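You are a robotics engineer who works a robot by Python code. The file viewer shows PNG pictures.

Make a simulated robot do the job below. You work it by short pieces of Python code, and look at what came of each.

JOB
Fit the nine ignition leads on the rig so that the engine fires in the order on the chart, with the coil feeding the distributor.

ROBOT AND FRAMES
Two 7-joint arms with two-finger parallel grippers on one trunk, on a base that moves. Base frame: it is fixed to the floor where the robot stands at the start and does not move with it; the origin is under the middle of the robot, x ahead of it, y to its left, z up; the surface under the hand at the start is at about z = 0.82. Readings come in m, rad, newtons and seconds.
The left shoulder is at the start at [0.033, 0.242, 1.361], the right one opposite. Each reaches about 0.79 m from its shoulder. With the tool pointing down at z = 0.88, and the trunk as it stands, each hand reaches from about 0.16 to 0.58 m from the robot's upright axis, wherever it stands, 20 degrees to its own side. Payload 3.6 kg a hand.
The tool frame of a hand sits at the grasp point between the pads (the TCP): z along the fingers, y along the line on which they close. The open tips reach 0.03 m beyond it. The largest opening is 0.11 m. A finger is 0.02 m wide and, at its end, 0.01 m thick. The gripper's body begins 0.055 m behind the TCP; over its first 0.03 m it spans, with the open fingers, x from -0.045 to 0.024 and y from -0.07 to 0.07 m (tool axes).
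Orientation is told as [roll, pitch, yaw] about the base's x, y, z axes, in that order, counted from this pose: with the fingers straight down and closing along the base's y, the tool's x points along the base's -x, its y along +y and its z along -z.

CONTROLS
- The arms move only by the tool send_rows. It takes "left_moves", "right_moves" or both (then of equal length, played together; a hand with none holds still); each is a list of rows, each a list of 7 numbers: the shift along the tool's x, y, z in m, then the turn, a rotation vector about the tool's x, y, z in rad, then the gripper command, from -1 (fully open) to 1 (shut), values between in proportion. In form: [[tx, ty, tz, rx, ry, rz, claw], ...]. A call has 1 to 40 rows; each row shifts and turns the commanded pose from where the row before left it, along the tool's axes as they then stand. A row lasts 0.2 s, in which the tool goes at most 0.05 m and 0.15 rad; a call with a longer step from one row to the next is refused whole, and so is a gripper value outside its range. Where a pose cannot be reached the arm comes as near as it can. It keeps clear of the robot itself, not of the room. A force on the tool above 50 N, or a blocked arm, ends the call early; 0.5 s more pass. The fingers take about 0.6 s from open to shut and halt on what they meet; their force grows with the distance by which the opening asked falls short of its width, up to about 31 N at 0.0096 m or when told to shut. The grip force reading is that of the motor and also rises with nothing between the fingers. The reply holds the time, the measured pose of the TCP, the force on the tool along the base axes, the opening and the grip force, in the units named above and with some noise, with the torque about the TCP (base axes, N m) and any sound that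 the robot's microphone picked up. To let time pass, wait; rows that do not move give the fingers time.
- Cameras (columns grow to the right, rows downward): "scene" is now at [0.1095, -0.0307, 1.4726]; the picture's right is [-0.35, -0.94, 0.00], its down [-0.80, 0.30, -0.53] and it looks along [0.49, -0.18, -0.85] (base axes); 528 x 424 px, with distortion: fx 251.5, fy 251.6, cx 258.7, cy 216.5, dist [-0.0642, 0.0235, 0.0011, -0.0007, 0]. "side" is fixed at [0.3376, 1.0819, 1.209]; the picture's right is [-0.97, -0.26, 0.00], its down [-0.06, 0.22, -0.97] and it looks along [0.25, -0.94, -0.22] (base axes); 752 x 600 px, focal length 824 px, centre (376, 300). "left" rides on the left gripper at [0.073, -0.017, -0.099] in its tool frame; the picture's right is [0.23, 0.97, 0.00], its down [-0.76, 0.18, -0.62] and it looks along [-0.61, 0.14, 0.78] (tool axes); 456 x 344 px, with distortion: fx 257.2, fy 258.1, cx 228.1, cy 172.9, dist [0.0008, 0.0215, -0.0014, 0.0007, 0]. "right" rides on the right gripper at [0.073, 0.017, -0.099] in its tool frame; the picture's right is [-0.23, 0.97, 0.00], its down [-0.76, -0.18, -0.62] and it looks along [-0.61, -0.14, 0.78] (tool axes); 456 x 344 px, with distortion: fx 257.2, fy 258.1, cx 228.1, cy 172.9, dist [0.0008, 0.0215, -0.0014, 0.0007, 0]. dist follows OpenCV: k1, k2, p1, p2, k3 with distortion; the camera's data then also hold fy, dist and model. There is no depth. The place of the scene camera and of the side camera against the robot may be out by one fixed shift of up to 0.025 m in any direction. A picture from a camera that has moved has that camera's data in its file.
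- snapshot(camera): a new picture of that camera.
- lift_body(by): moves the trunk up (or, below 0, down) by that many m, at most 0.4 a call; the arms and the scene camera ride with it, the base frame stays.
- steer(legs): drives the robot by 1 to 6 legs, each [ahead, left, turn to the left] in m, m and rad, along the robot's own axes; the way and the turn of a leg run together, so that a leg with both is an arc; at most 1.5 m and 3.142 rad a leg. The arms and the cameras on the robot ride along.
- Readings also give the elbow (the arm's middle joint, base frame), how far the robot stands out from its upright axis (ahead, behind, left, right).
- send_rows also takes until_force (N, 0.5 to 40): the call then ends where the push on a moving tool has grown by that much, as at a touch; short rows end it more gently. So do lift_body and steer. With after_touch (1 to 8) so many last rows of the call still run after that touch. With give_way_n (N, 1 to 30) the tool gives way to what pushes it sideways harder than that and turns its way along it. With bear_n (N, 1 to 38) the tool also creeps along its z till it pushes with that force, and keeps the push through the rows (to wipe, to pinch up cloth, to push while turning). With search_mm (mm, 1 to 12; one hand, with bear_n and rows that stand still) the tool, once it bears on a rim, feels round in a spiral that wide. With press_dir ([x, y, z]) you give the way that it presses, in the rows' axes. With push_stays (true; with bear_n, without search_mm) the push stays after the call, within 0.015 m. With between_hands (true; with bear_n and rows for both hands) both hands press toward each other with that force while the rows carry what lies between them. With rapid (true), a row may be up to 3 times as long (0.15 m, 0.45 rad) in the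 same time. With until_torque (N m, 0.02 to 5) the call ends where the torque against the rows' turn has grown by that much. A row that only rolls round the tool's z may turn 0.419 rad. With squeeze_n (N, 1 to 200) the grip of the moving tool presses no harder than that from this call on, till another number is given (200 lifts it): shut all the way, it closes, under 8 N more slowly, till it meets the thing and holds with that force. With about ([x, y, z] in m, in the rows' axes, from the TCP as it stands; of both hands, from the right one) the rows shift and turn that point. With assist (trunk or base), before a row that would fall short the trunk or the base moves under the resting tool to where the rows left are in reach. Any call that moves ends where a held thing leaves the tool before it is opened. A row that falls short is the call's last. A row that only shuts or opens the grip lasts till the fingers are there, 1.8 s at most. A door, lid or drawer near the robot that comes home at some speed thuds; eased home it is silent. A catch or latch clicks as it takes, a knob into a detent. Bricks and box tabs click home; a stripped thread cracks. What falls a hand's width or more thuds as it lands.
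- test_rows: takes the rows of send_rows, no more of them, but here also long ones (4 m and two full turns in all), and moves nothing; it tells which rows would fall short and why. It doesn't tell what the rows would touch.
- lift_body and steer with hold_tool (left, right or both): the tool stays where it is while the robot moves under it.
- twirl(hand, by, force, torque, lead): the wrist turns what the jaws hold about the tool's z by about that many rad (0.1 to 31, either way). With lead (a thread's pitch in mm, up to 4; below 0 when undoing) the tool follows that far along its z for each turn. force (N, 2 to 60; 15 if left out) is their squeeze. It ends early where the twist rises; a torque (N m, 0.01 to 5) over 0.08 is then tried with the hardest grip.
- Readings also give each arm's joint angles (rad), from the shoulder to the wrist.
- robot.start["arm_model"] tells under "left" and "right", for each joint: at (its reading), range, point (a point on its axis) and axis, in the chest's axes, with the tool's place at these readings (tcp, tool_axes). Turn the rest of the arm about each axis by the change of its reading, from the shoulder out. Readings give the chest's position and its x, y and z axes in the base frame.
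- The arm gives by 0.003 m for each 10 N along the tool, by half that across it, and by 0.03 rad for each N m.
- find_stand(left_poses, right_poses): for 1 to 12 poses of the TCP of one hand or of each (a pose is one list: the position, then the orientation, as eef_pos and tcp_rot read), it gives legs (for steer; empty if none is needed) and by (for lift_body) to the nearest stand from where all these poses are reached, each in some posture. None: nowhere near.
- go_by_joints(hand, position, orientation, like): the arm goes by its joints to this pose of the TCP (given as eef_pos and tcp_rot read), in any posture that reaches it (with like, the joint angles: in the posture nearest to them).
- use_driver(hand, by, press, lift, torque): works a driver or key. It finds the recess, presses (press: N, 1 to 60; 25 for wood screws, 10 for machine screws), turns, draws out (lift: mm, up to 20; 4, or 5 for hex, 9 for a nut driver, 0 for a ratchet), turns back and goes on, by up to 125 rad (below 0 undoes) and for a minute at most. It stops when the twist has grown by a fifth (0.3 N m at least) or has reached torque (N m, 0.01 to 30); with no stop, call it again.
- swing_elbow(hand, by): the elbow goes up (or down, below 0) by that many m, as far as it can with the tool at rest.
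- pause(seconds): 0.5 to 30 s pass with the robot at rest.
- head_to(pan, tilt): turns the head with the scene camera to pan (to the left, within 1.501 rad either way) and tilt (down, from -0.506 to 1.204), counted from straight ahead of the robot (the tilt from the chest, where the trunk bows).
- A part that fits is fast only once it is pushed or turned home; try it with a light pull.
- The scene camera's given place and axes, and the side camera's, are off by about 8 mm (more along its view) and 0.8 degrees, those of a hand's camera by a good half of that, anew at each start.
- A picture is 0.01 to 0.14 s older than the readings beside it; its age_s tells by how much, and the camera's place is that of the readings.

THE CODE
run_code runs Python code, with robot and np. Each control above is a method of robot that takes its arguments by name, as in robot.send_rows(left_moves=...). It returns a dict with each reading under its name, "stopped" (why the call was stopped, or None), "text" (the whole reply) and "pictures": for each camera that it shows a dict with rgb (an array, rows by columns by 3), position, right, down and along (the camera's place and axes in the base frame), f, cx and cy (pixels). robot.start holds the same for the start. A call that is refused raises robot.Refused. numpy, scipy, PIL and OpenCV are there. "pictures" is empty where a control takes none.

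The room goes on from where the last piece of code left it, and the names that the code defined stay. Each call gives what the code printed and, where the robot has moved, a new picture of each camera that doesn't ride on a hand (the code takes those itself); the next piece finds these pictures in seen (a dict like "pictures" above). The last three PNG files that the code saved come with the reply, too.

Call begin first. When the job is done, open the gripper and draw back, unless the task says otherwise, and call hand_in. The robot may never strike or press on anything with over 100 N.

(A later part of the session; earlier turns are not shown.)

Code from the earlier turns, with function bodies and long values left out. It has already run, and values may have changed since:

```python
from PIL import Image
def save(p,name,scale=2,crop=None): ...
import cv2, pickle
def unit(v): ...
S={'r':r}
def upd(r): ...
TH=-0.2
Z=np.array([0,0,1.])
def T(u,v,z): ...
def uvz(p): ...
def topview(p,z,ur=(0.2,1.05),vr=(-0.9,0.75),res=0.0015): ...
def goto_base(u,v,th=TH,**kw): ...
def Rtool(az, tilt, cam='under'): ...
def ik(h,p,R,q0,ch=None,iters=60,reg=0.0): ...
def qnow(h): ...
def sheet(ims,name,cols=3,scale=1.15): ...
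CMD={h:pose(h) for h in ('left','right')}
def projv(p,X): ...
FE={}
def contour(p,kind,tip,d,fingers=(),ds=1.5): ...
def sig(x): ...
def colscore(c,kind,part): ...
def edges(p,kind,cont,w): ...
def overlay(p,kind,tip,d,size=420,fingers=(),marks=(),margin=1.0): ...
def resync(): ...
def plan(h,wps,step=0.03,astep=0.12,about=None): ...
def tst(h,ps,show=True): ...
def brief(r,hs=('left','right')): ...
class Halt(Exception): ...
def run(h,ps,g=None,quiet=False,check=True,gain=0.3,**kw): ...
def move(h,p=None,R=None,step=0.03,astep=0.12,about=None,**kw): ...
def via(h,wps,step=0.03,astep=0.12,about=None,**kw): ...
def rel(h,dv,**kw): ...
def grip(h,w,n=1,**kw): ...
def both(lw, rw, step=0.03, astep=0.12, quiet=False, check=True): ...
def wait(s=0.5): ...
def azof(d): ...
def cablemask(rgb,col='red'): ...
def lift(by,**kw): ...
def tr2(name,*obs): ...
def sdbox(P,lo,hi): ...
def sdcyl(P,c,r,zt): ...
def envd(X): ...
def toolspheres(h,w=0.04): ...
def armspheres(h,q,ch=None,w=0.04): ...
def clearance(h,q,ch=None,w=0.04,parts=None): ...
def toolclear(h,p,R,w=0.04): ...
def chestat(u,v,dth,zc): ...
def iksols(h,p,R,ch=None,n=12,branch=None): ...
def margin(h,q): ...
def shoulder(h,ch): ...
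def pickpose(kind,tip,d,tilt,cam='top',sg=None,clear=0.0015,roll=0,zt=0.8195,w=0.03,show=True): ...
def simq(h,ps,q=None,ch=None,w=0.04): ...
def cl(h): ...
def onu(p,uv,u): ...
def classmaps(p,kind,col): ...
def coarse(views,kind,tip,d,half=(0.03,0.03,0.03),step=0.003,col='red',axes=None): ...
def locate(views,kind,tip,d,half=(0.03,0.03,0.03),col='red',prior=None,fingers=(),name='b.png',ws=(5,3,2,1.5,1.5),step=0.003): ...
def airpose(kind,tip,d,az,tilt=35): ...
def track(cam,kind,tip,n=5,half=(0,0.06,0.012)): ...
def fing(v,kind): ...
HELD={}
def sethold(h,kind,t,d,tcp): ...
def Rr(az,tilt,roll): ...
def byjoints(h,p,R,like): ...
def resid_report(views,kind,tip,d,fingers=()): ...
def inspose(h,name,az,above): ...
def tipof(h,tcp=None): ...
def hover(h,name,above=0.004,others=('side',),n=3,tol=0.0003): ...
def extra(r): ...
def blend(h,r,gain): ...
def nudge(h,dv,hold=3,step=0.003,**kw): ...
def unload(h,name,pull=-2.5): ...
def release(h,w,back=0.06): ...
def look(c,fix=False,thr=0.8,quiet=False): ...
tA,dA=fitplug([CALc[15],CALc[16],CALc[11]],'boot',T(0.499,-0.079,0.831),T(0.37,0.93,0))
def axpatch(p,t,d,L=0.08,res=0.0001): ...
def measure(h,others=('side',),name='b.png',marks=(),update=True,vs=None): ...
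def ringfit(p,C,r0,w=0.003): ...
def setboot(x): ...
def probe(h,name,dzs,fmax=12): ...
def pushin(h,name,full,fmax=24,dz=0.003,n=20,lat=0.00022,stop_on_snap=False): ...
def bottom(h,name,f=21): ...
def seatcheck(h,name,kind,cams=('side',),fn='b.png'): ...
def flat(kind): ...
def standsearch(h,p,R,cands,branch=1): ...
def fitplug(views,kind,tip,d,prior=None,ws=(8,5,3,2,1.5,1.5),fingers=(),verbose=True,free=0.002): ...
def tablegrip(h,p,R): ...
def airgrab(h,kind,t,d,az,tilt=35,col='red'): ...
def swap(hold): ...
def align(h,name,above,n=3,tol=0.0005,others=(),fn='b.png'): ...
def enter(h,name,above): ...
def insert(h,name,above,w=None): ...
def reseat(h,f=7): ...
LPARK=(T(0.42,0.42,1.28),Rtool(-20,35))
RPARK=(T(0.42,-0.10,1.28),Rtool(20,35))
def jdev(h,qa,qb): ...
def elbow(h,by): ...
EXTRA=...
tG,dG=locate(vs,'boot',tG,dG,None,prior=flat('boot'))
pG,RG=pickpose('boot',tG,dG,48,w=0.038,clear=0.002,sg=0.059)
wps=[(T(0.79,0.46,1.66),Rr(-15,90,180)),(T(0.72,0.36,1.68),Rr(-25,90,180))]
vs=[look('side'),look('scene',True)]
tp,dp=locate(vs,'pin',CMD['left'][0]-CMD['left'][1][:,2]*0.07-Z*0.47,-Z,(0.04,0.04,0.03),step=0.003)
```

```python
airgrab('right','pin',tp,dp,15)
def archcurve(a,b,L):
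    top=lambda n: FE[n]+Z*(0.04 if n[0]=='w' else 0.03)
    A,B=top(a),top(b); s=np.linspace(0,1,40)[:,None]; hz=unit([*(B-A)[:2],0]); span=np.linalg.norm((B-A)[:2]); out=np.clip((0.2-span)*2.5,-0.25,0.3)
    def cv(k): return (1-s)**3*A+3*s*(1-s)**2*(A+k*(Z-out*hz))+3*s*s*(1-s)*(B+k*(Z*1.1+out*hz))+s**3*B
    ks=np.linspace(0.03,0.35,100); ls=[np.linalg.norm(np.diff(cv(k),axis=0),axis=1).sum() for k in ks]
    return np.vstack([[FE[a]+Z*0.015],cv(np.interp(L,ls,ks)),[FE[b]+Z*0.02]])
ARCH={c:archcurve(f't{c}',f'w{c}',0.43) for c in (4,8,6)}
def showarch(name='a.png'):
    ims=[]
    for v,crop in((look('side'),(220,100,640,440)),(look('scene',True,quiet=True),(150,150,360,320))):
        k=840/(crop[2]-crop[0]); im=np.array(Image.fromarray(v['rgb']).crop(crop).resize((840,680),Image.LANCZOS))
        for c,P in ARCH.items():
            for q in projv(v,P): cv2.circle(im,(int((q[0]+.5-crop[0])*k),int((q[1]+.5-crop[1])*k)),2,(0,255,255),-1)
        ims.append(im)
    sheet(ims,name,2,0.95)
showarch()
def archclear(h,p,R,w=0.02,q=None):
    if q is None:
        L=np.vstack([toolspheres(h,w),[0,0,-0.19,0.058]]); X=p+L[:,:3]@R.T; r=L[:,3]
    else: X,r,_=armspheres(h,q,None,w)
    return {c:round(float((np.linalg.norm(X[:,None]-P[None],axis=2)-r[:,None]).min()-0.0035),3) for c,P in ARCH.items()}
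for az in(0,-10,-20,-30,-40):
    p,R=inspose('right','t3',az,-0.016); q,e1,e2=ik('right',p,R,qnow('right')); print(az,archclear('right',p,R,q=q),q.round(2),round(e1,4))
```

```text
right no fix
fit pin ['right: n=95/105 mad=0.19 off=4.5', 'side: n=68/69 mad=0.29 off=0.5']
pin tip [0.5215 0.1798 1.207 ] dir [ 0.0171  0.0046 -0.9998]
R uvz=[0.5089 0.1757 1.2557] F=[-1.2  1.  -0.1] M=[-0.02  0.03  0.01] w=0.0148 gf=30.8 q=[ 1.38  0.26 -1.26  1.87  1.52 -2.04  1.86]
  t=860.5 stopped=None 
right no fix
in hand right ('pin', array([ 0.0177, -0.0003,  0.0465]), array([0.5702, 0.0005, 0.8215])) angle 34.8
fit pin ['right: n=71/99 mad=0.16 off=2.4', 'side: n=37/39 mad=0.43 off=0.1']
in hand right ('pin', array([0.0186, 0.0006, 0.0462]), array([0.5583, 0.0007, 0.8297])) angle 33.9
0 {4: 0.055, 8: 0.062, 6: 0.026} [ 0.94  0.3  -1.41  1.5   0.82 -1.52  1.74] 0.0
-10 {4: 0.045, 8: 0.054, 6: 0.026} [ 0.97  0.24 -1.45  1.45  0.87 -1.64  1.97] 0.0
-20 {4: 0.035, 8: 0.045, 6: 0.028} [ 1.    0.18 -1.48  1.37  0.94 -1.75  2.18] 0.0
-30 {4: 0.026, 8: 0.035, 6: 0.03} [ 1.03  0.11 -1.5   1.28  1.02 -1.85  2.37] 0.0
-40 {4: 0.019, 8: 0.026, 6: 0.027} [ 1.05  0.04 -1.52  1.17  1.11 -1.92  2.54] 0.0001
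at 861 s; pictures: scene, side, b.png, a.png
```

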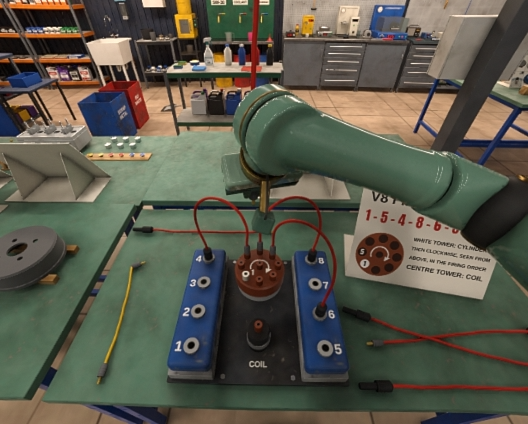

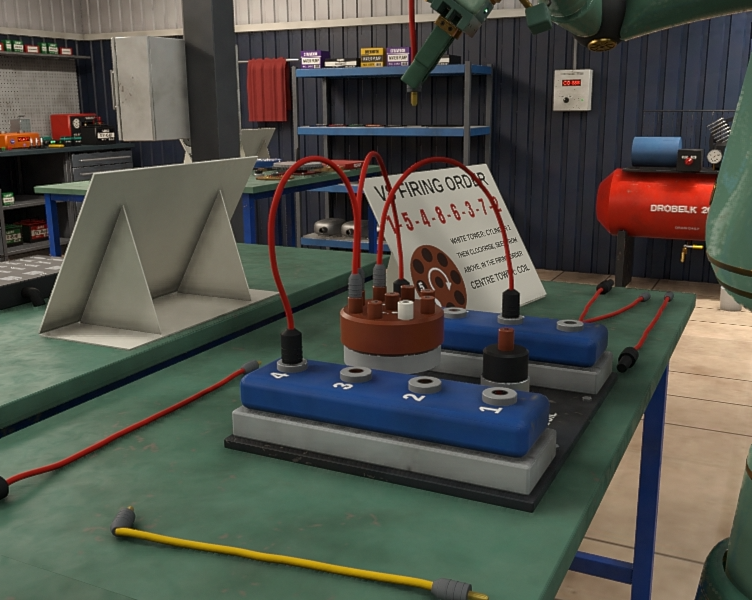

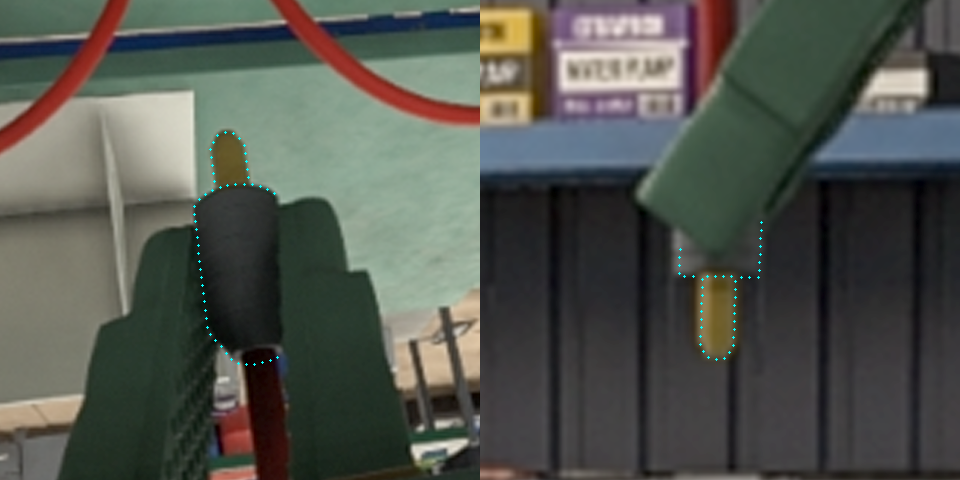

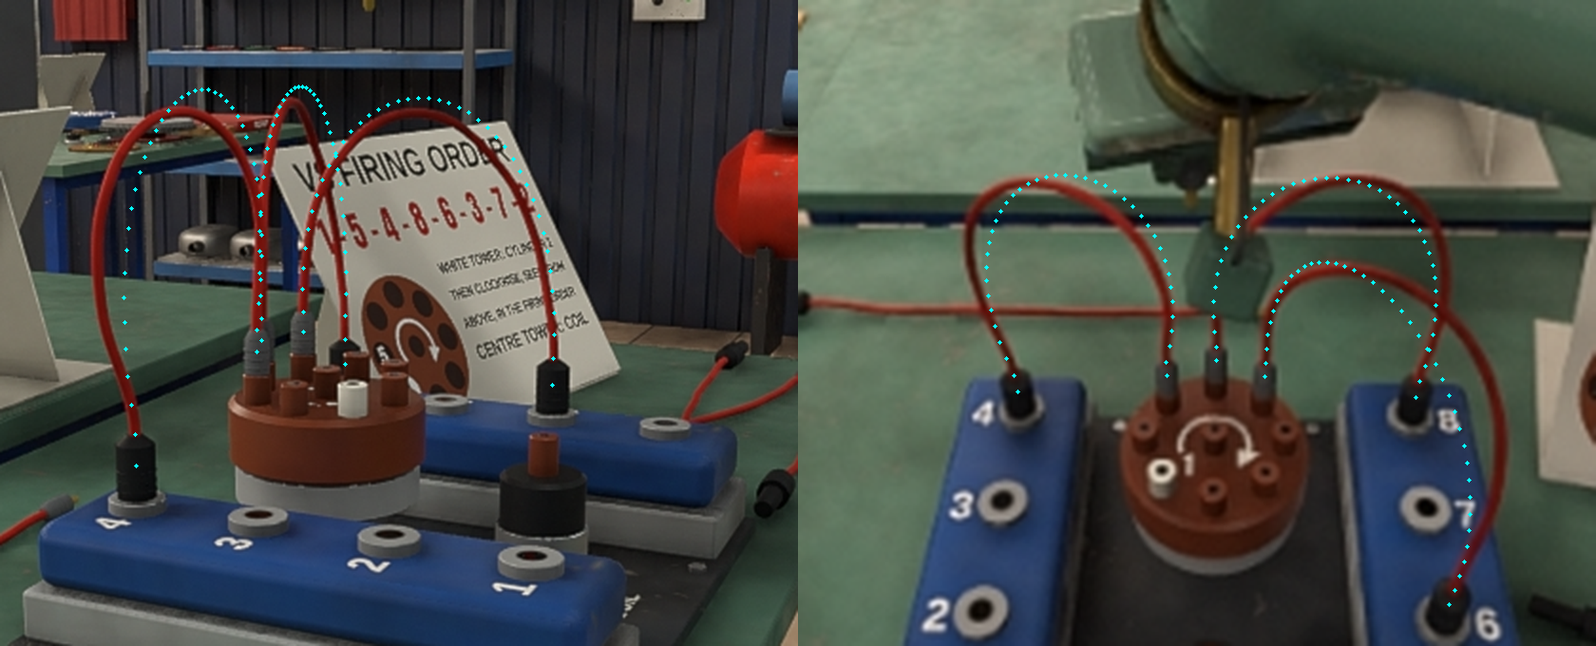

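```python
def pathclear(h,ps,w=0.02):
    q=qnow(h); worst={}
    for p,R in ps:
        q,e1,e2=ik(h,p,R,q)
        for c,x in archclear(h,p,R,q=q,w=w).items(): worst[c]=min(worst.get(c,9),x)
        if h in HELD:
            t,d=tipof(h,(p,R)); X=t-d*np.array([0,0.02,0.04])[:,None]
            for c,P in ARCH.items(): worst[c]=min(worst[c],round(float(np.linalg.norm(X[:,None]-P[None],axis=2).min()-0.012),3))
    print('arch clearance',h,worst,'q',q.round(2),'err',round(e1,4))
pr,Rr_=inspose('right','t3',-12,0.012)
lw=[(T(0.59,0.28,1.55),Rr(-20,85,140)),(T(0.58,0.37,1.30),Rr(-20,70,80))]
rw=[(T(0.49,0.18,1.23),Rtool(0,34)),(pr+T(-0.04,0.04,0.03),Rr_)]
pathclear('right',plan('right',rw+[(pr,Rr_)]))
both(lw,rw,step=0.02,astep=0.1)
move('right',pr,Rr_,step=0.012)
e=align('right','t3',0.012,others=('side',))
```

```text
arch clearance right {4: 0.046, 8: 0.054, 6: 0.001} q [ 1.11  0.25 -1.57  1.5   1.02 -1.69  2.1 ] err 0.0
L uvz=[0.5775 0.3721 1.3003] F=[0.5 0.5 0. ] M=[-0.01 -0.04 -0.01] w=0.022 gf=31.0 q=[ 0.73  0.75 -0.54  2.11  0.9  -1.25 -0.5 ]
R uvz=[0.5079 0.1586 1.0597] F=[-1.2  0.3  0.3] M=[-0.   -0.03  0.01] w=0.0149 gf=31.0 q=[ 1.12  0.18 -1.55  1.61  1.13 -1.93  2.29]
  t=866.2 stopped=None 
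R uvz=[0.5468 0.1193 1.0308] F=[-1.   0.7  0.5] M=[-0.01  0.02  0.01] w=0.0149 gf=30.9 q=[ 1.1   0.25 -1.56  1.5   1.01 -1.7   2.1 ]
  t=867.9 stopped=None 
right fix t3 t7 tc w7 [-0.3  0.2 -0.9] maxerr 0.07
fit pin ['right: n=66/98 mad=0.13 off=1.6', 'side: n=31/31 mad=0.21 off=-0.0']
in hand right ('pin', array([0.0189, 0.0005, 0.0464]), array([0.5755, 0.0002, 0.8178])) angle 35.1
 -> err mm [0.64 0.42 0.8 ] tilt 1.12
right fix t3 t7 tc w7 [-0.6 -0.3 -0.7] maxerr 0.11
fit pin ['right: n=65/98 mad=0.13 off=1.8', 'side: n=30/31 mad=0.21 off=-0.1']
in hand right ('pin', array([0.0188, 0.0005, 0.0467]), array([ 0.5751, -0.0004,  0.8181])) angle 35.1
 -> err mm [ 0.07 -0.03 -0.18] tilt 0.39
at 870 s; pictures: scene, side, b.png
```

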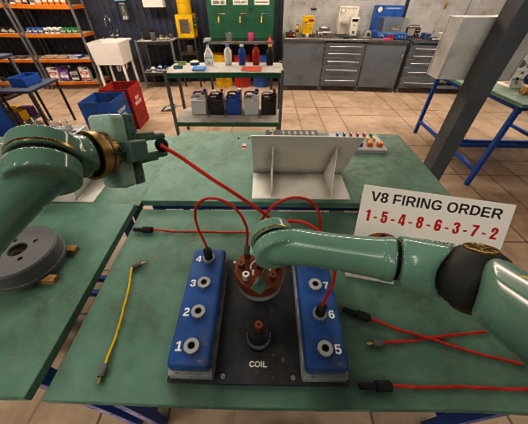

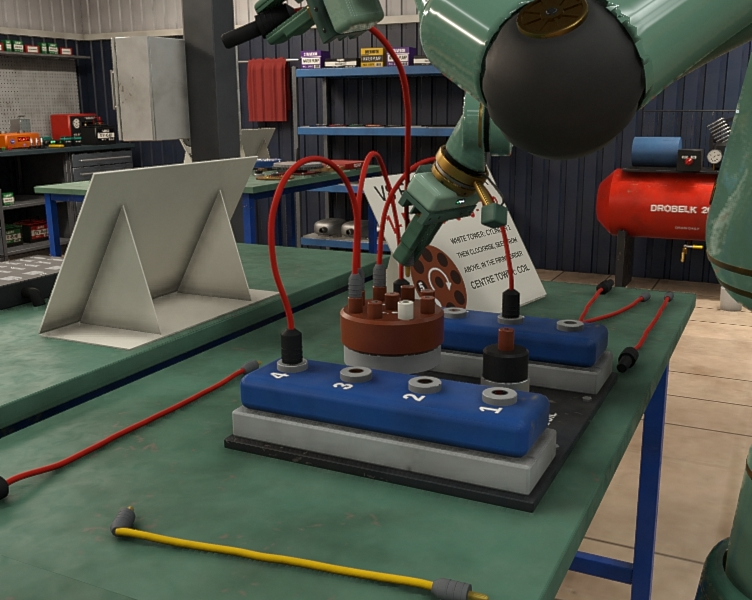

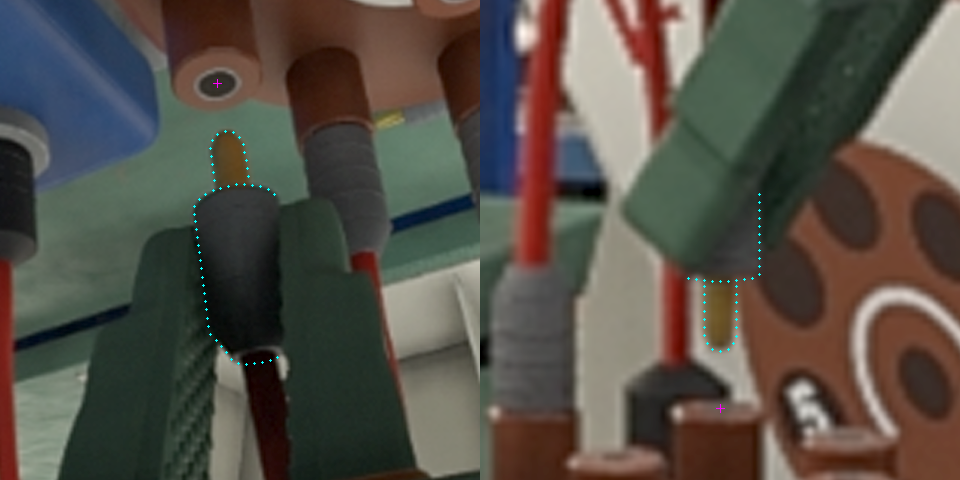

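```python
insert('right','t3',0.012)
seatcheck('right','t3','pin',fn='a.png')
wps=[(T(0.45,0.16,1.08),None),(T(0.42,0.14,1.27),None),RPARK]
pathclear('right',plan('right',wps)); via('right',wps,quiet=True)
pl,Rl=inspose('left','w3',-20,0.025)
wps=[(T(0.54,0.38,1.19),Rr(-20,52,35)),(pl+T(-0.005,0.02,0.05),Rl),(pl,Rl)]
pathclear('left',plan('left',wps))
via('left',wps,step=0.02,astep=0.08)
e=align('left','w3',0.02,others=('side',))
```

```text
enter [ 1.2  0.1 -4.5] F [-1.9  0.6  1.2] None 
  tip-hole [ 1.1  0.4 -5.9] F [-2.2 -0.8  2.9] M [-0.06 -0.    0.01]  
  tip-hole [ 1.  -0.1 -9.3] F [-1.3 -0.4  3.5] M [-0.04 -0.01 -0.01]  
  tip-hole [  0.3   1.3 -10.4] F [-0.8 -1.   7.8] M [-0.09 -0.08 -0.01]  
  tip-hole [  0.8  -0.3 -10.7] F [-1.5 -1.  11.9] M [-0.13 -0.06 -0.05]  
  tip-hole [  0.9   0.5 -14.7] F [-0.5 -1.9  9.7] M [-0.13 -0.08 -0.02]  
  tip-hole [ -0.2   0.4 -16.9] F [ 0.3  0.7 14. ] M [-0.13 -0.18  0.01]  heard: snap
  tip-hole [ -0.1   0.4 -16.8] F [-2.5 -0.7 18.6] M [-0.17 -0.17 -0.03]  
  up: depth -16.9 F [-1.4  0.7 11.8] 
  up: depth -16.9 F [0.1 0.8 3.6] 
  up: depth -16.7 F [-1.6  2.1  0. ] 
  up: depth -16.8 F [-1.4  2.9  0.1] 
  up: depth -16.7 F [-2.2  0.9 -1.8] 
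  up: depth -15.4 F [-1.8  0.9 -4. ] 
  reseat 9.7 eased [-0.2  1.4  3.4] 
  opened F [-0.2 -0.5  0.2] cmd-meas [-0.4 -1.1  0.3] 
R uvz=[0.4927 0.1308 1.0508] F=[ 0.8 -0.   0.4] M=[ 0.02  0.   -0.05] w=0.0249 gf=0.1 q=[ 1.07  0.28 -1.56  1.74  1.07 -1.94  2.32]
  t=893.9 stopped=None 
right fix t1 t5 t7 t2 tc w7 [ 0.9  0.2 -0.1] maxerr 0.09
fit pin ['right: n=63/89 mad=0.39 off=1.2', 'side: n=44/57 mad=0.40 off=0.0']
SEAT t3 [ -0.4112   0.0072 -14.972 ] [-0.0111 -0.0017 -0.9999]
arch clearance right {4: 0.116, 8: 0.128, 6: 0.058} q [ 0.65  1.01 -0.25  2.43  1.91 -2.13  1.34] err 0.0
arch clearance left {4: 0.062, 8: 0.161, 6: 0.188} q [ 0.23  0.38 -0.48  1.86  0.66 -1.33  0.6 ] err 0.0
L uvz=[0.51   0.3306 1.0144] F=[0.1 0.1 0. ] M=[ 0.01 -0.02  0.02] w=0.022 gf=31.1 q=[ 0.23  0.4  -0.49  1.87  0.66 -1.33  0.62]
  t=904.0 stopped=None 
left fix t1 w3 [-0.4 -0.4 -0.6] maxerr 0.04
fit boot ['left: n=154/191 mad=0.38 off=-2.1', 'side: n=68/70 mad=0.12 off=-0.0']
in hand left ('boot', array([0.0353, 0.0003, 0.0659]), array([0.6664, 0.0004, 0.7456])) angle 41.8
 -> err mm [ 2.44 -3.64 -6.63] tilt 0.29
left fix t1 w3 [ 0.9 -1.4 -1.9] maxerr 0.03
fit boot ['left: n=155/193 mad=0.37 off=-2.4', 'side: n=64/70 mad=0.21 off=-1.2']
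in hand left ('boot', array([0.0354, 0.0002, 0.0656]), array([ 0.6716, -0.0018,  0.7409])) angle 42.2
 -> err mm [-0.03 -0.05  0.01] tilt 0.47
at 906 s; pictures: scene, side, a.png, b.png
```

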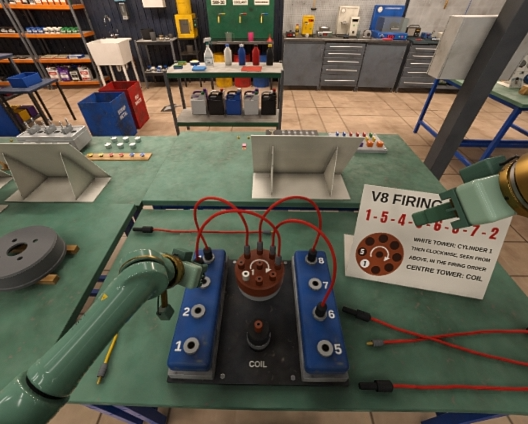

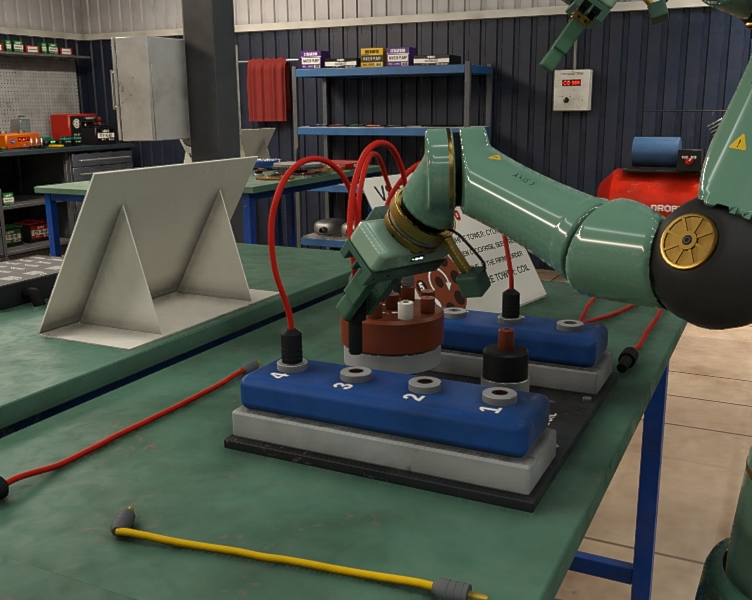

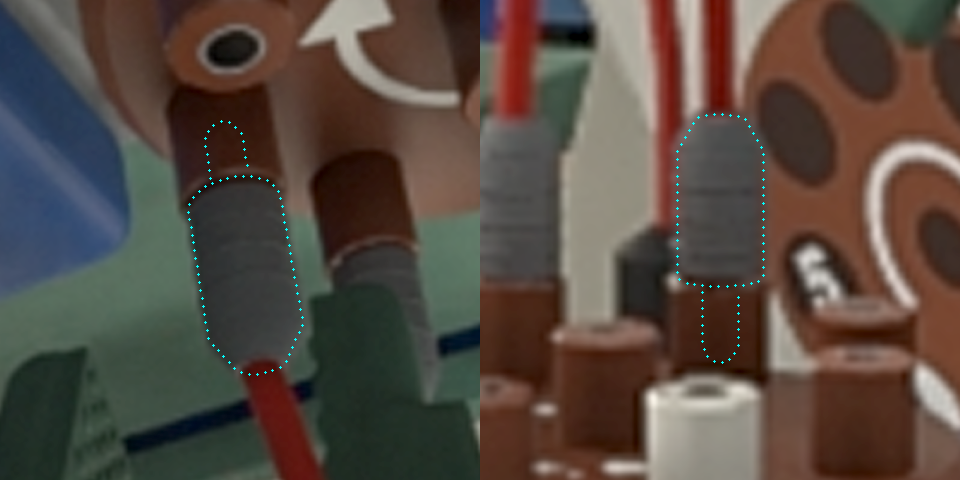

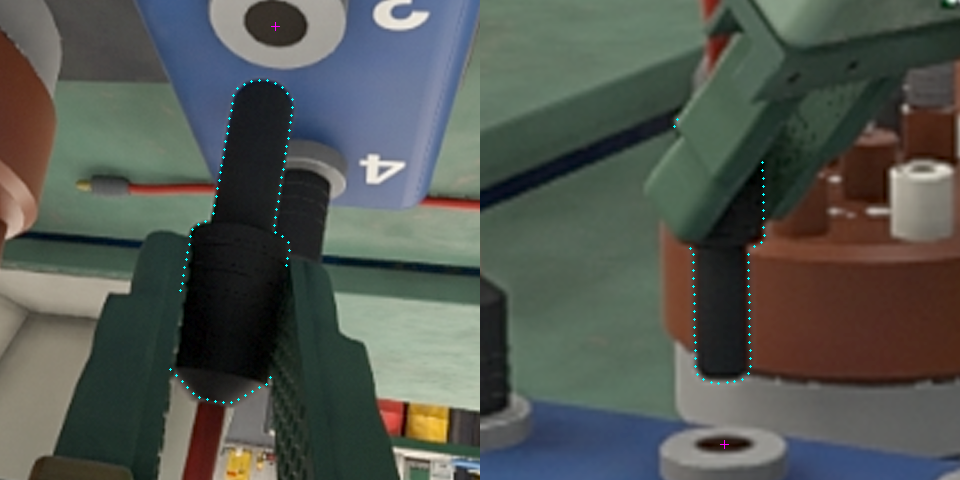

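```python
insert('left','w3',0.02)
seatcheck('left','w3','boot',fn='a.png')
via('left',[(T(0.44,0.40,1.10),None),LPARK]); elbow('left',0.12)
ARCH[3]=archcurve('t3','w3',0.43)
EXTRA+= [('arch3a',np.array([0.529,0.325]),0.025,1.10),('arch3b',np.array([0.54,0.25]),0.035,1.16)]
upd(robot.head_to(pan=-0.7,tilt=0.85)); move('right',T(0.40,0.0,1.32),Rtool(30,35),quiet=True); elbow('right',0.12)
c1=look('scene',True); topview(c1,0.83,(0.24,0.7),(-0.8,0.05),0.0006).save('b.png')
```

```text
enter [-0.5  0.1 -8.3] F [-0.3 -0.2 -1.2] None 
  tip-hole [  0.9  -0.9 -12.4] F [-1.7  1.1  0.8] M [-0.    0.05  0.02]  
  tip-hole [ -0.    0.2 -16. ] F [ 2.6 -0.5  3.4] M [-0.07 -0.15 -0.02]  
  tip-hole [  1.1   1.  -19.1] F [0.4 0.5 2.5] M [ 0.01 -0.03  0.07]  
  tip-hole [  0.1  -0.2 -21.9] F [1.2 0.3 3.9] M [-0.03 -0.07  0.02]  
  tip-hole [ -0.1  -0.9 -23.2] F [-1.4  0.8  9.4] M [-0.02 -0.12  0.01]  
  tip-hole [  0.8   0.4 -26.7] F [-3.3  1.6  8.7] M [-0.03 -0.01  0.  ]  
  tip-hole [  0.1  -0.2 -30.7] F [-1.   0.5 10.4] M [-0.05 -0.05  0.04]  
  tip-hole [ -0.3  -0.1 -36.6] F [-1.  -0.2  9.4] M [-0.02 -0.11  0.05]  
  tip-hole [  0.4   1.7 -39. ] F [-0.8  2.3  9.5] M [-0.03 -0.11  0.05]  heard: snap
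  tip-hole [  0.    0.7 -41.3] F [-1.7  1.2 15.5] M [-0.08 -0.04  0.01]  
  press -41.2 [-1.9  1.3 20.4] 
  press -41.2 [-2.5  0.7 23. ] 
  up: depth -41.3 F [-1.2  2.  14.8] 
  up: depth -41.3 F [1.6 0.1 7.1] 
  up: depth -41.3 F [ 2.1 -2.3  0.4] 
  up: depth -41.3 F [ 2.8 -1.4 -1.3] 
  up: depth -41.3 F [ 2.5 -1.9 -2.6] 
  reseat 11.7 eased [2.1 0.7 3.3] 
  opened F [ 0.2 -0.1  0.1] cmd-meas [-1.1  0.1 -0.3] 
L uvz=[0.4558 0.3475 0.99  ] F=[0.2 0.  0.7] M=[0. 0. 0.] w=0.0379 gf=0.1 q=[ 0.04  0.48 -0.47  1.99  0.57 -1.22  0.62]
  t=936.6 stopped=None 
left no fix
fit boot ['left: n=79/153 mad=0.23 off=-1.8', 'side: n=61/109 mad=0.10 off=-0.0']
SEAT w3 [  0.2824   0.7362 -41.1612] [ 0.0171 -0.0058 -0.9998]
L uvz=[0.4207 0.4211 1.2812] F=[ 0.3 -0.1 -0.9] M=[ 0.03  0.01 -0.01] w=0.0379 gf=0.1 q=[ 0.78  1.   -0.4   2.43  1.9  -2.12  1.4 ]
  t=939.9 stopped=None 
elbow [0.1733 0.7013 1.3878] [ 1.48  1.29 -1.25  2.43  1.72 -1.55  1.27] None 
elbow [ 0.22   -0.3315  1.4823] [ 2.15  1.06 -1.81  2.45  1.82 -1.34  1.33] None 
scene no fix
at 946 s; pictures: scene, side, a.png, b.png
```

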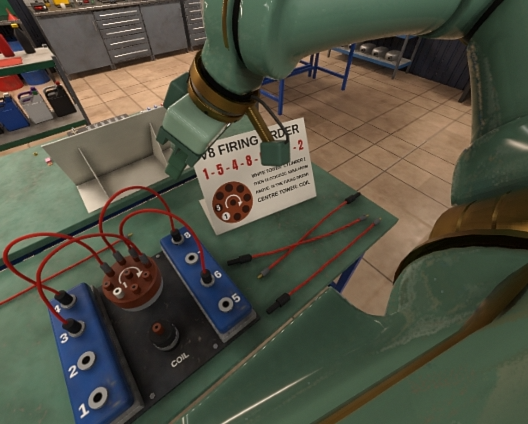

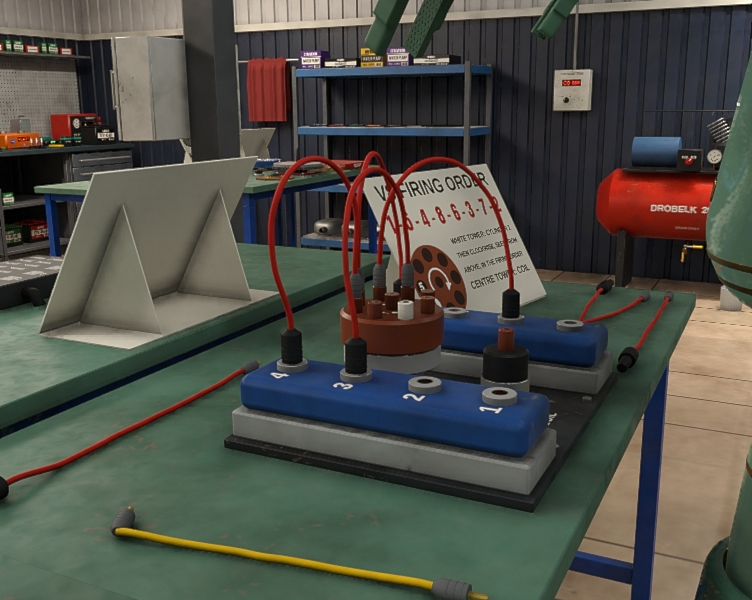

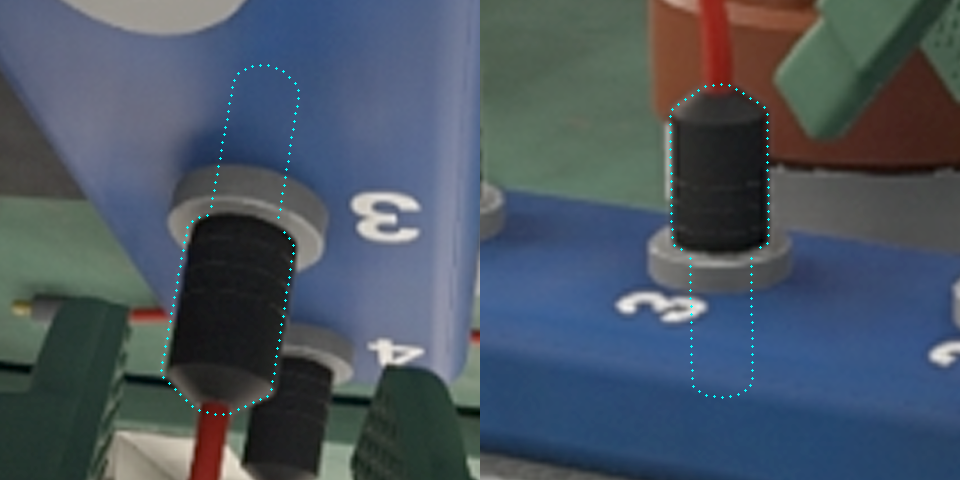

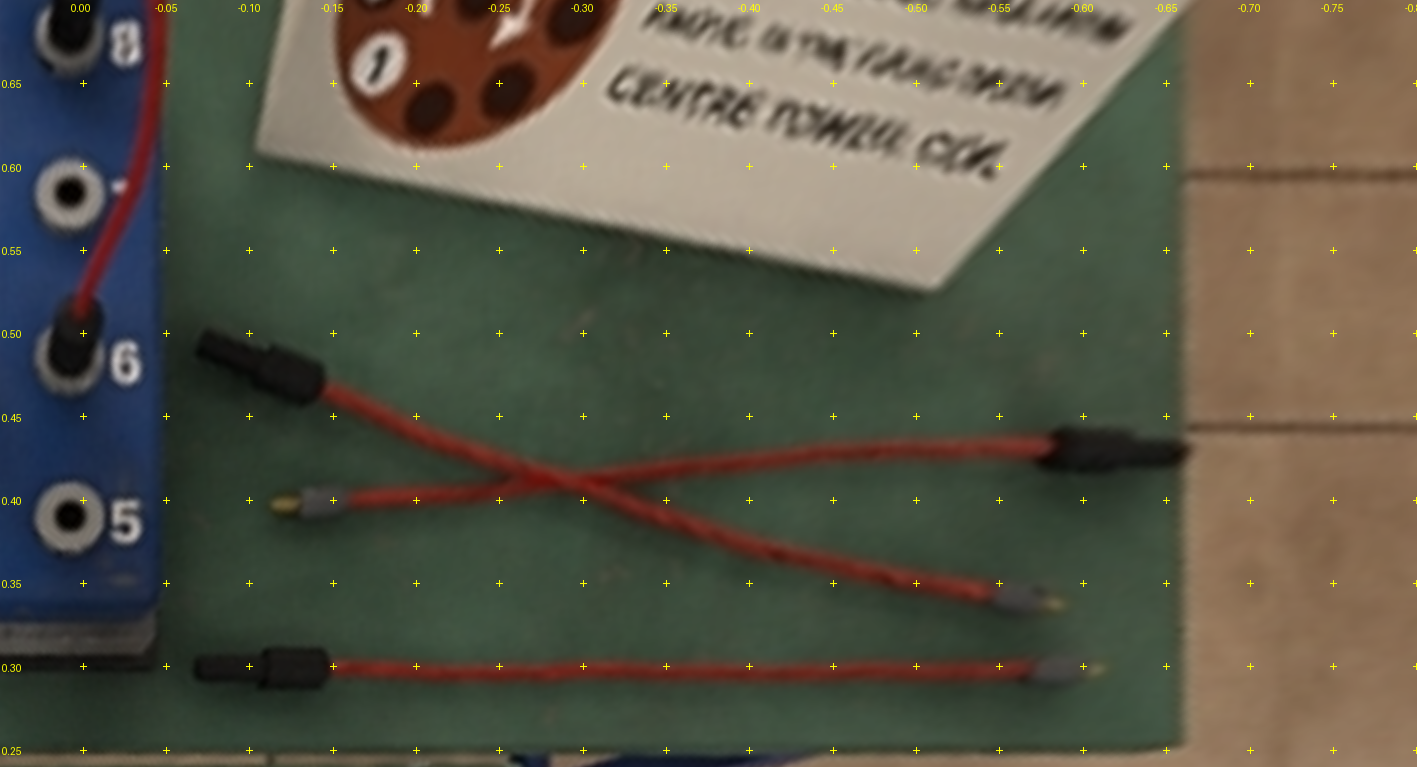

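```python
pA,RA=pickpose('boot',tA,dA,52,w=0.038,clear=0.002,sg=0.059)
print(uvz(pA),toolclear('right',pA,RA))
wps=[(T(0.42,-0.15,1.27),Rr(40,35,-90)),(pA+T(-0.02,-0.04,0.25),RA)]
simq('right',plan('right',wps)); via('right',wps)
goto_base(0.075,0.07,TH,hold_tool='both'); resync(); brief(S['r'])
wps=[(pA+Z*0.06,RA)]
simq('right',plan('right',wps+[(pA,RA)]))
via('right',wps); cl('right')
wait(); vs=[look('right',True),look('scene',True)]
tA,dA=locate(vs,'boot',tA,dA,None,prior=flat('boot')); save(vs[0],'a.png',2)
```

```text
contact length 21.2 mm; mid [-0.0034  0.      0.0216]
[ 0.4704 -0.1448  0.8478] [(0.028, 'table'), (0.093, 'bankR')]
sim right clear (0.168, 'arch6a', 'hand') margin 0.03 err 0.0214 q [ 0.31  0.31  0.52  1.71  2.4  -2.83 -2.97]
TEST right 32 right hand would fall short: row 31, 32 (row 31: joint 6, 7 at its end (1 is at the shoulder); short by 0.004 m and 0.035 rad; another posture of the arm reaches the last pose; with assist the robot looks for a place from which the rows are in reach)
Traceback (most recent call last):
  File "code96", line 5, in <module>
    simq('right',plan('right',wps)); via('right',wps)
                                     ~~~^^^^^^^^^^^^^
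  File "code18", line 40, in via
    def via(h,wps,step=0.03,astep=0.12,about=None,**kw): return run(h,plan(h,wps,step,astep,about),**kw)
                                                                ~~~^^^^^^^^^^^^^^^^^^^^^^^^^^^^^^^^^^^^^
  File "code18", line 28, in run
    if check and not tst(h,ps): raise Halt('not in reach')
                                ^^^^^^^^^^^^^^^^^^^^^^^^^^
Halt: not in reach
at 946 s; pictures: scene, side
```

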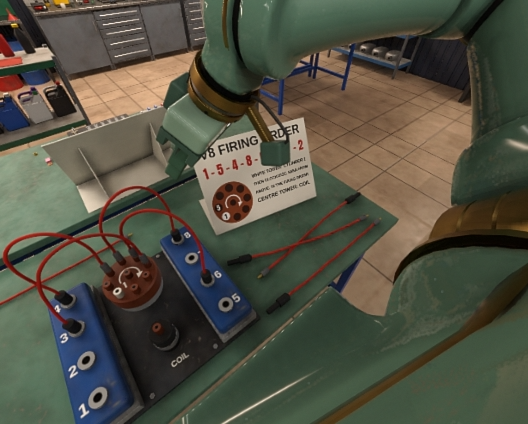

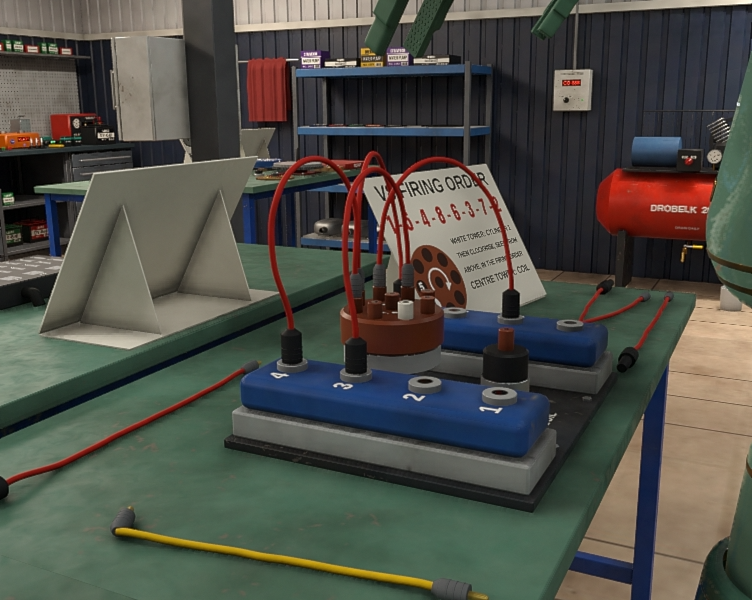

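```python
def standsearch(h,p,R,cands,branch=1,q0=None):
    for ub,vb,dth,zc in cands:
        ch=chestat(ub,vb,dth,zc); dist=np.linalg.norm(shoulder(h,ch)-(p-0.19*R[:,2]))
        if dist>0.6: print((ub,vb,dth,zc),'far',round(dist,3)); continue
        out=[]
        for s in ([1.2,0.9,-1.5,1.5,1.3,-1.3,-1.5],[0.6,0.6,-0.8,1.5,1.0,-1.3,-1.5],[1.6,0.9,-2.0,1.5,1.3,-1.3,-1.5]) if q0 is None else [q0]:
            q,e1,e2=ik(h,p,R,s,ch); out.append((round(margin(h,q),2),round(e1,3),q.round(2).tolist()))
        print((ub,vb,dth,zc),round(dist,3),*out,sep='\n    ')
standsearch('right',pA,RA,[(0.03,-0.12,0,1.39),(0.0,-0.2,0,1.39),(0.03,-0.05,25,1.39),(0.0,-0.15,25,1.39)])
```

```text
(0.03, -0.12, 0, 1.39)
    0.56
    (0.52, np.float64(0.0), [0.9, 0.28, -1.98, 0.95, 0.26, 0.28, -2.48])
    (0.13, np.float64(0.0), [1.01, 0.22, -2.24, 0.95, 0.83, 0.37, -2.88])
    (0.71, np.float64(0.0), [0.81, 0.31, -1.76, 0.95, -0.34, 0.28, -2.06])
(0.0, -0.2, 0, 1.39)
    0.595
    (0.34, np.float64(0.0), [0.91, -0.06, -2.16, 0.52, 0.3, 0.42, -2.34])
    (0.03, np.float64(0.0), [0.98, -0.13, -2.54, 0.51, 0.84, 0.5, -2.56])
    (0.37, np.float64(0.0), [0.83, -0.03, -1.84, 0.51, -0.26, 0.41, -2.09])
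(0.03, -0.05, 25, 1.39)
    0.498
    (0.93, np.float64(0.0), [0.13, 0.87, -0.97, 1.4, -0.55, 0.21, -2.08])
    (0.24, np.float64(0.0), [0.29, 0.92, -1.23, 1.4, 0.27, 0.2, -2.76])
    (1.11, np.float64(0.0), [-0.04, 0.75, -0.62, 1.4, -1.27, 0.37, -1.62])
(0.0, -0.15, 25, 1.39)
    0.518
    (0.91, np.float64(0.0), [0.48, 0.7, -1.31, 1.27, -0.28, 0.05, -2.09])
    (0.26, np.float64(0.0), [0.51, 0.71, -1.37, 1.27, 0.4, 0.06, -2.74])
    (1.09, np.float64(0.0), [0.44, 0.69, -1.23, 1.27, -0.91, 0.08, -1.52])
at 946 s; pictures: none, as the robot has not moved
```

```python
standsearch('right',pA,RA,[(0.03,0.05,25,1.263),(0.03,0.0,35,1.263),(0.03,0.05,25,1.18),(0.03,0.0,35,1.18),(0.0,-0.1,20,1.18)])
```

```text
(0.03, 0.05, 25, 1.263)
    0.405
    (0.31, np.float64(0.0), [-0.26, 1.42, -0.65, 1.86, 0.26, 0.27, -2.69])
    (0.24, np.float64(0.0), [-0.18, 1.43, -0.74, 1.86, 0.34, 0.27, -2.76])
    (0.53, np.float64(0.0), [-0.62, 1.05, 0.02, 1.86, -1.28, 0.5, -1.51])
(0.03, 0.0, 35, 1.263)
    0.38
    (0.54, np.float64(0.0), [0.48, 1.53, -1.63, 1.97, -1.6, -0.5, -0.33])
    (0.25, np.float64(0.0), [-0.9, 1.12, 0.08, 1.97, -0.65, 0.16, -1.87])
    (0.26, np.float64(0.0), [1.13, 1.52, -2.31, 1.97, -1.56, -0.54, -0.33])
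(0.03, 0.05, 25, 1.18)
    0.338
    (0.37, np.float64(0.0), [1.27, 1.77, -2.04, 2.15, 0.09, 0.22, -2.44])
    (0.31, np.float64(0.0), [1.04, 1.75, -1.84, 2.15, 0.35, 0.24, -2.69])
    (0.37, np.float64(0.0), [1.27, 1.77, -2.05, 2.15, 0.1, 0.22, -2.45])
(0.03, 0.0, 35, 1.18)
    0.312
    (0.08, np.float64(0.0), [1.77, 2.07, -2.49, 2.25, -1.0, 0.18, -1.44])
    (0.26, np.float64(0.0), [0.46, 1.81, -1.53, 2.25, -1.59, -0.49, -0.32])
    (0.14, np.float64(0.0), [1.65, 2.01, -2.43, 2.25, -0.36, 0.11, -2.02])
(0.0, -0.1, 20, 1.18)
    0.34
    (0.37, np.float64(0.0), [1.11, 1.23, -1.66, 2.14, 0.52, -0.33, -2.41])
    (0.17, np.float64(0.0), [0.61, 1.19, -1.08, 2.14, 0.9, -0.46, -2.83])
    (0.37, np.float64(0.0), [1.41, 1.2, -2.01, 2.14, 0.16, -0.29, -1.99])
at 946 s; pictures: none, as the robot has not moved
```

```python
pA,RA=pickpose('boot',tA,dA,5,'under',w=0.04,clear=0.003)
print(uvz(pA),toolclear('right',pA,RA))
wps=[(T(0.44,-0.16,1.22),Rtool(55,15)),(pA+T(0,-0.01,0.16),RA),(pA+Z*0.06,RA)]
simq('right',plan('right',wps+[(pA,RA)])); pathclear('right',plan('right',wps))
via('right',wps); cl('right')
wait(); vs=[look('right'),look('scene')]
tA,dA=locate(vs[:1],'boot',tA,dA,None,prior=flat('boot')); save(vs[0],'a.png',2)
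```

```text
contact length 20.0 mm; mid [-0.      0.      0.0215]
[ 0.4754 -0.1317  0.8533] [(0.041, 'table'), (0.051, 'bankR')]
sim right clear (0.041, 'table', 'hand') margin 0.1 err 0.0 q [ 1.1   0.64 -1.99  1.12  1.74 -0.8  -0.43]
arch clearance right {4: 0.304, 8: 0.141, 6: 0.086, 3: 0.218} q [ 1.25  0.76 -2.02  1.36  1.71 -0.9  -0.28] err 0.0
R uvz=[ 0.4765 -0.1304  0.9121] F=[-0.1 -0.2  0.2] M=[-0.03  0.   -0.02] w=0.0249 gf=0.0 q=[ 1.25  0.75 -2.03  1.35  1.72 -0.9  -0.3 ]
  t=950.2 stopped=None 
clear right (0.067, 'arch6a', 'hand') (0.084, 'arch6a', 'wrist') chest z 1.394
fit boot ['right: n=144/158 mad=0.13 off=1.2']
boot tip [ 0.4977 -0.0768  0.8307] dir [ 0.3794  0.925  -0.0189]
at 951 s; pictures: scene, side, b.png, a.png
```

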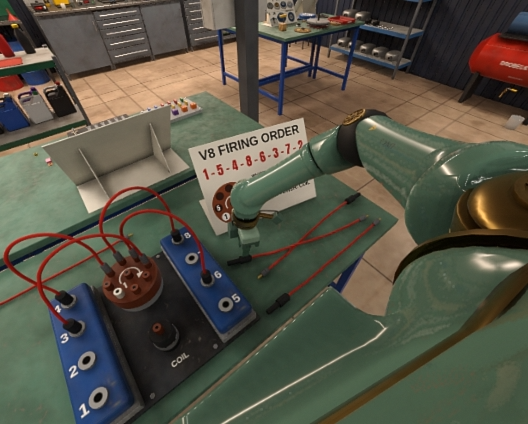

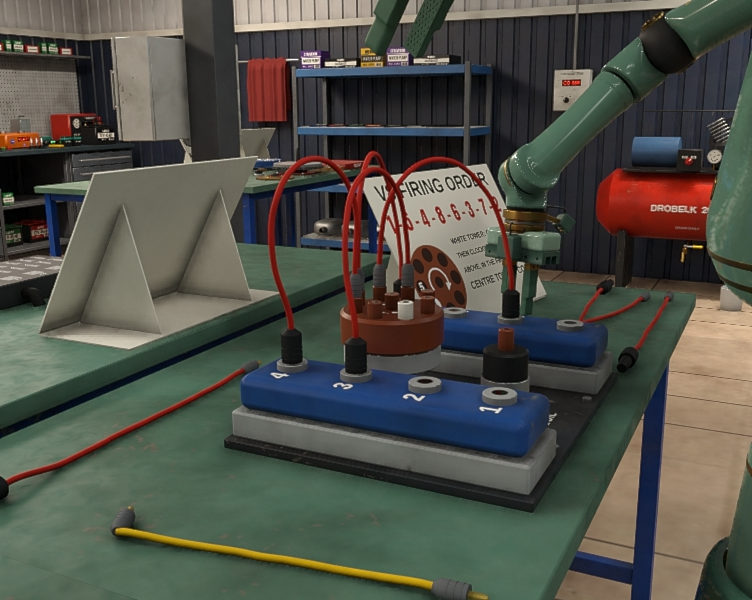

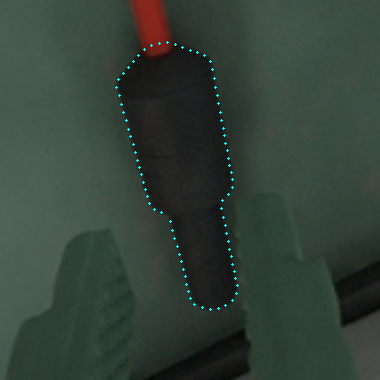

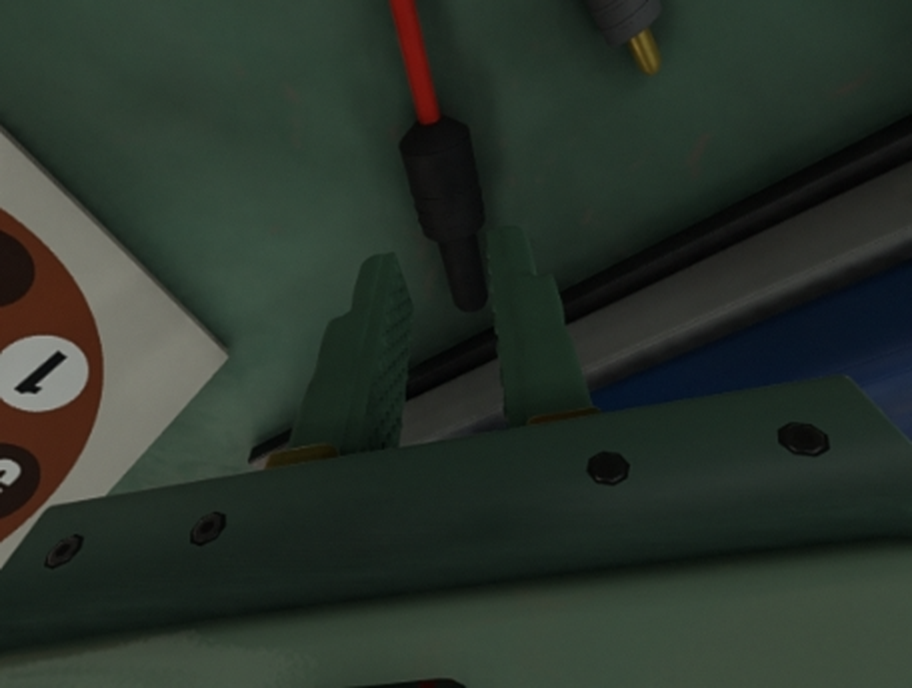

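```python
grip('right',0.045,quiet=True)
pA,RA=pickpose('boot',tA,dA,5,'under',w=0.045,clear=0.003)
tablegrip('right',pA,RA)
wps=[(T(0.46,-0.16,0.98),RA),(T(0.44,-0.27,1.17),Rtool(50,25)),(T(0.45,-0.35,1.33),Rtool(25,60)),(T(0.50,-0.28,1.52),Rtool(15,85)),(T(0.52,-0.05,1.70),Rtool(30,88))]
simq('right',plan('right',wps))
via('right',wps[:4],step=0.02)
```

```text
contact length 20.0 mm; mid [-0.     -0.      0.0216]
R uvz=[ 0.4736 -0.1309  0.8534] F=[ 0.2 -0.6  0.1] M=[-0.07  0.02  0.01] w=0.0451 gf=0.0 q=[ 1.09  0.64 -1.98  1.12  1.73 -0.8  -0.4 ]
  t=954.2 stopped=None 
R uvz=[ 0.4741 -0.1313  0.8538] F=[ 0.2 -0.3 -0.4] M=[-0.01 -0.02  0.  ] w=0.022 gf=31.2 q=[ 1.09  0.64 -1.98  1.12  1.73 -0.8  -0.41]
  t=954.8 stopped=None 
sim right clear (0.067, 'table', 'hand') margin 0.51 err 0.0 q [ 2.21  0.98 -1.29  1.73  1.72 -0.98  0.78]
R uvz=[ 0.5007 -0.2798  1.521 ] F=[ 0.4  0.3 -1.3] M=[ 0.   -0.06 -0.01] w=0.022 gf=30.9 q=[ 1.88  1.64 -1.34  1.94  1.77 -0.67  0.31]
  t=963.1 stopped=None
at 963 s; pictures: scene, side
```

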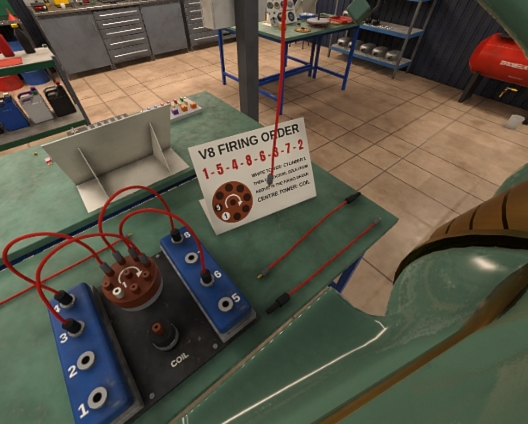

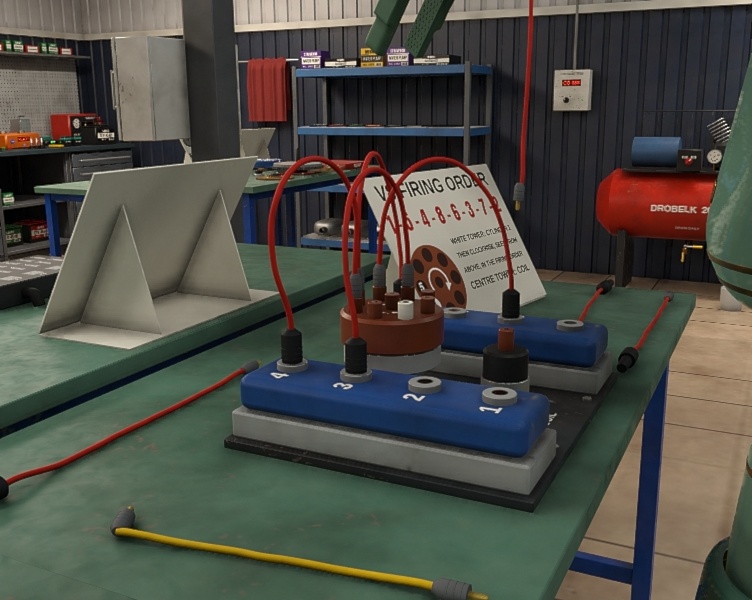

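```python
wps=[(T(0.53,-0.18,1.60),Rtool(20,88)),(T(0.53,-0.08,1.71),Rtool(30,88)),(T(0.50,0.14,1.71),Rtool(45,88))]
simq('right',plan('right',wps)); via('right',wps,step=0.018)
upd(robot.head_to(pan=0,tilt=0.75))
wait(20)
vs=[look('side'),look('scene',True)]
tp,dp=locate(vs,'pin',CMD['right'][0]+CMD['right'][1][:,2]*0.02-Z*0.50,-Z,(0.04,0.04,0.03),step=0.003,name='a.png')
airgrab('left','pin',tp,dp,-20)
```

```text
sim right clear (0.405, 'arch6b', 'hand') margin 0.57 err 0.0 q [ 2.19  0.58 -1.25  1.64  1.61 -0.91  0.93]
R uvz=[0.5002 0.1379 1.7096] F=[ 0.5 -0.5 -0.7] M=[-0.01 -0.    0.04] w=0.022 gf=30.5 q=[ 2.25  0.6  -1.34  1.66  1.61 -0.84  0.95]
  t=973.6 stopped=None 
scene fix t1 w1 w5 w2 w7 [ 0.2 -0.4 -0.8] maxerr 0.03
coarse score 6.42 shift [-0.01  -0.007  0.009]
fit pin ['side: n=66/66 mad=0.36 off=0.7', 'scene: n=31/36 mad=0.22 off=0.5']
pin tip [0.5062 0.1465 1.2203] dir [ 0.0019  0.0123 -0.9999]
left no fix
fit pin ['left: n=98/108 mad=0.20 off=3.4', 'side: n=65/66 mad=0.44 off=0.7']
pin tip [0.5062 0.1469 1.2197] dir [ 0.0198 -0.0085 -0.9998]
L uvz=[0.4925 0.1532 1.2693] F=[ 0.3 -0.6  0.2] M=[ 0.02  0.   -0.02] w=0.0145 gf=31.3 q=[ 1.58  0.31 -1.45  1.92  1.55 -1.78  1.8 ]
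  t=1002.6 stopped=None 
left no fix
in hand left ('pin', array([ 0.0177, -0.0006,  0.0484]), array([0.5697, 0.0045, 0.8219])) angle 34.7
fit pin ['left: n=68/105 mad=0.16 off=1.3', 'side: n=40/40 mad=0.30 off=0.4']
in hand left ('pin', array([ 0.017 , -0.    ,  0.0487]), array([0.5629, 0.0004, 0.8265])) angle 34.3
at 1003 s; pictures: scene, side, a.png, b.png
```

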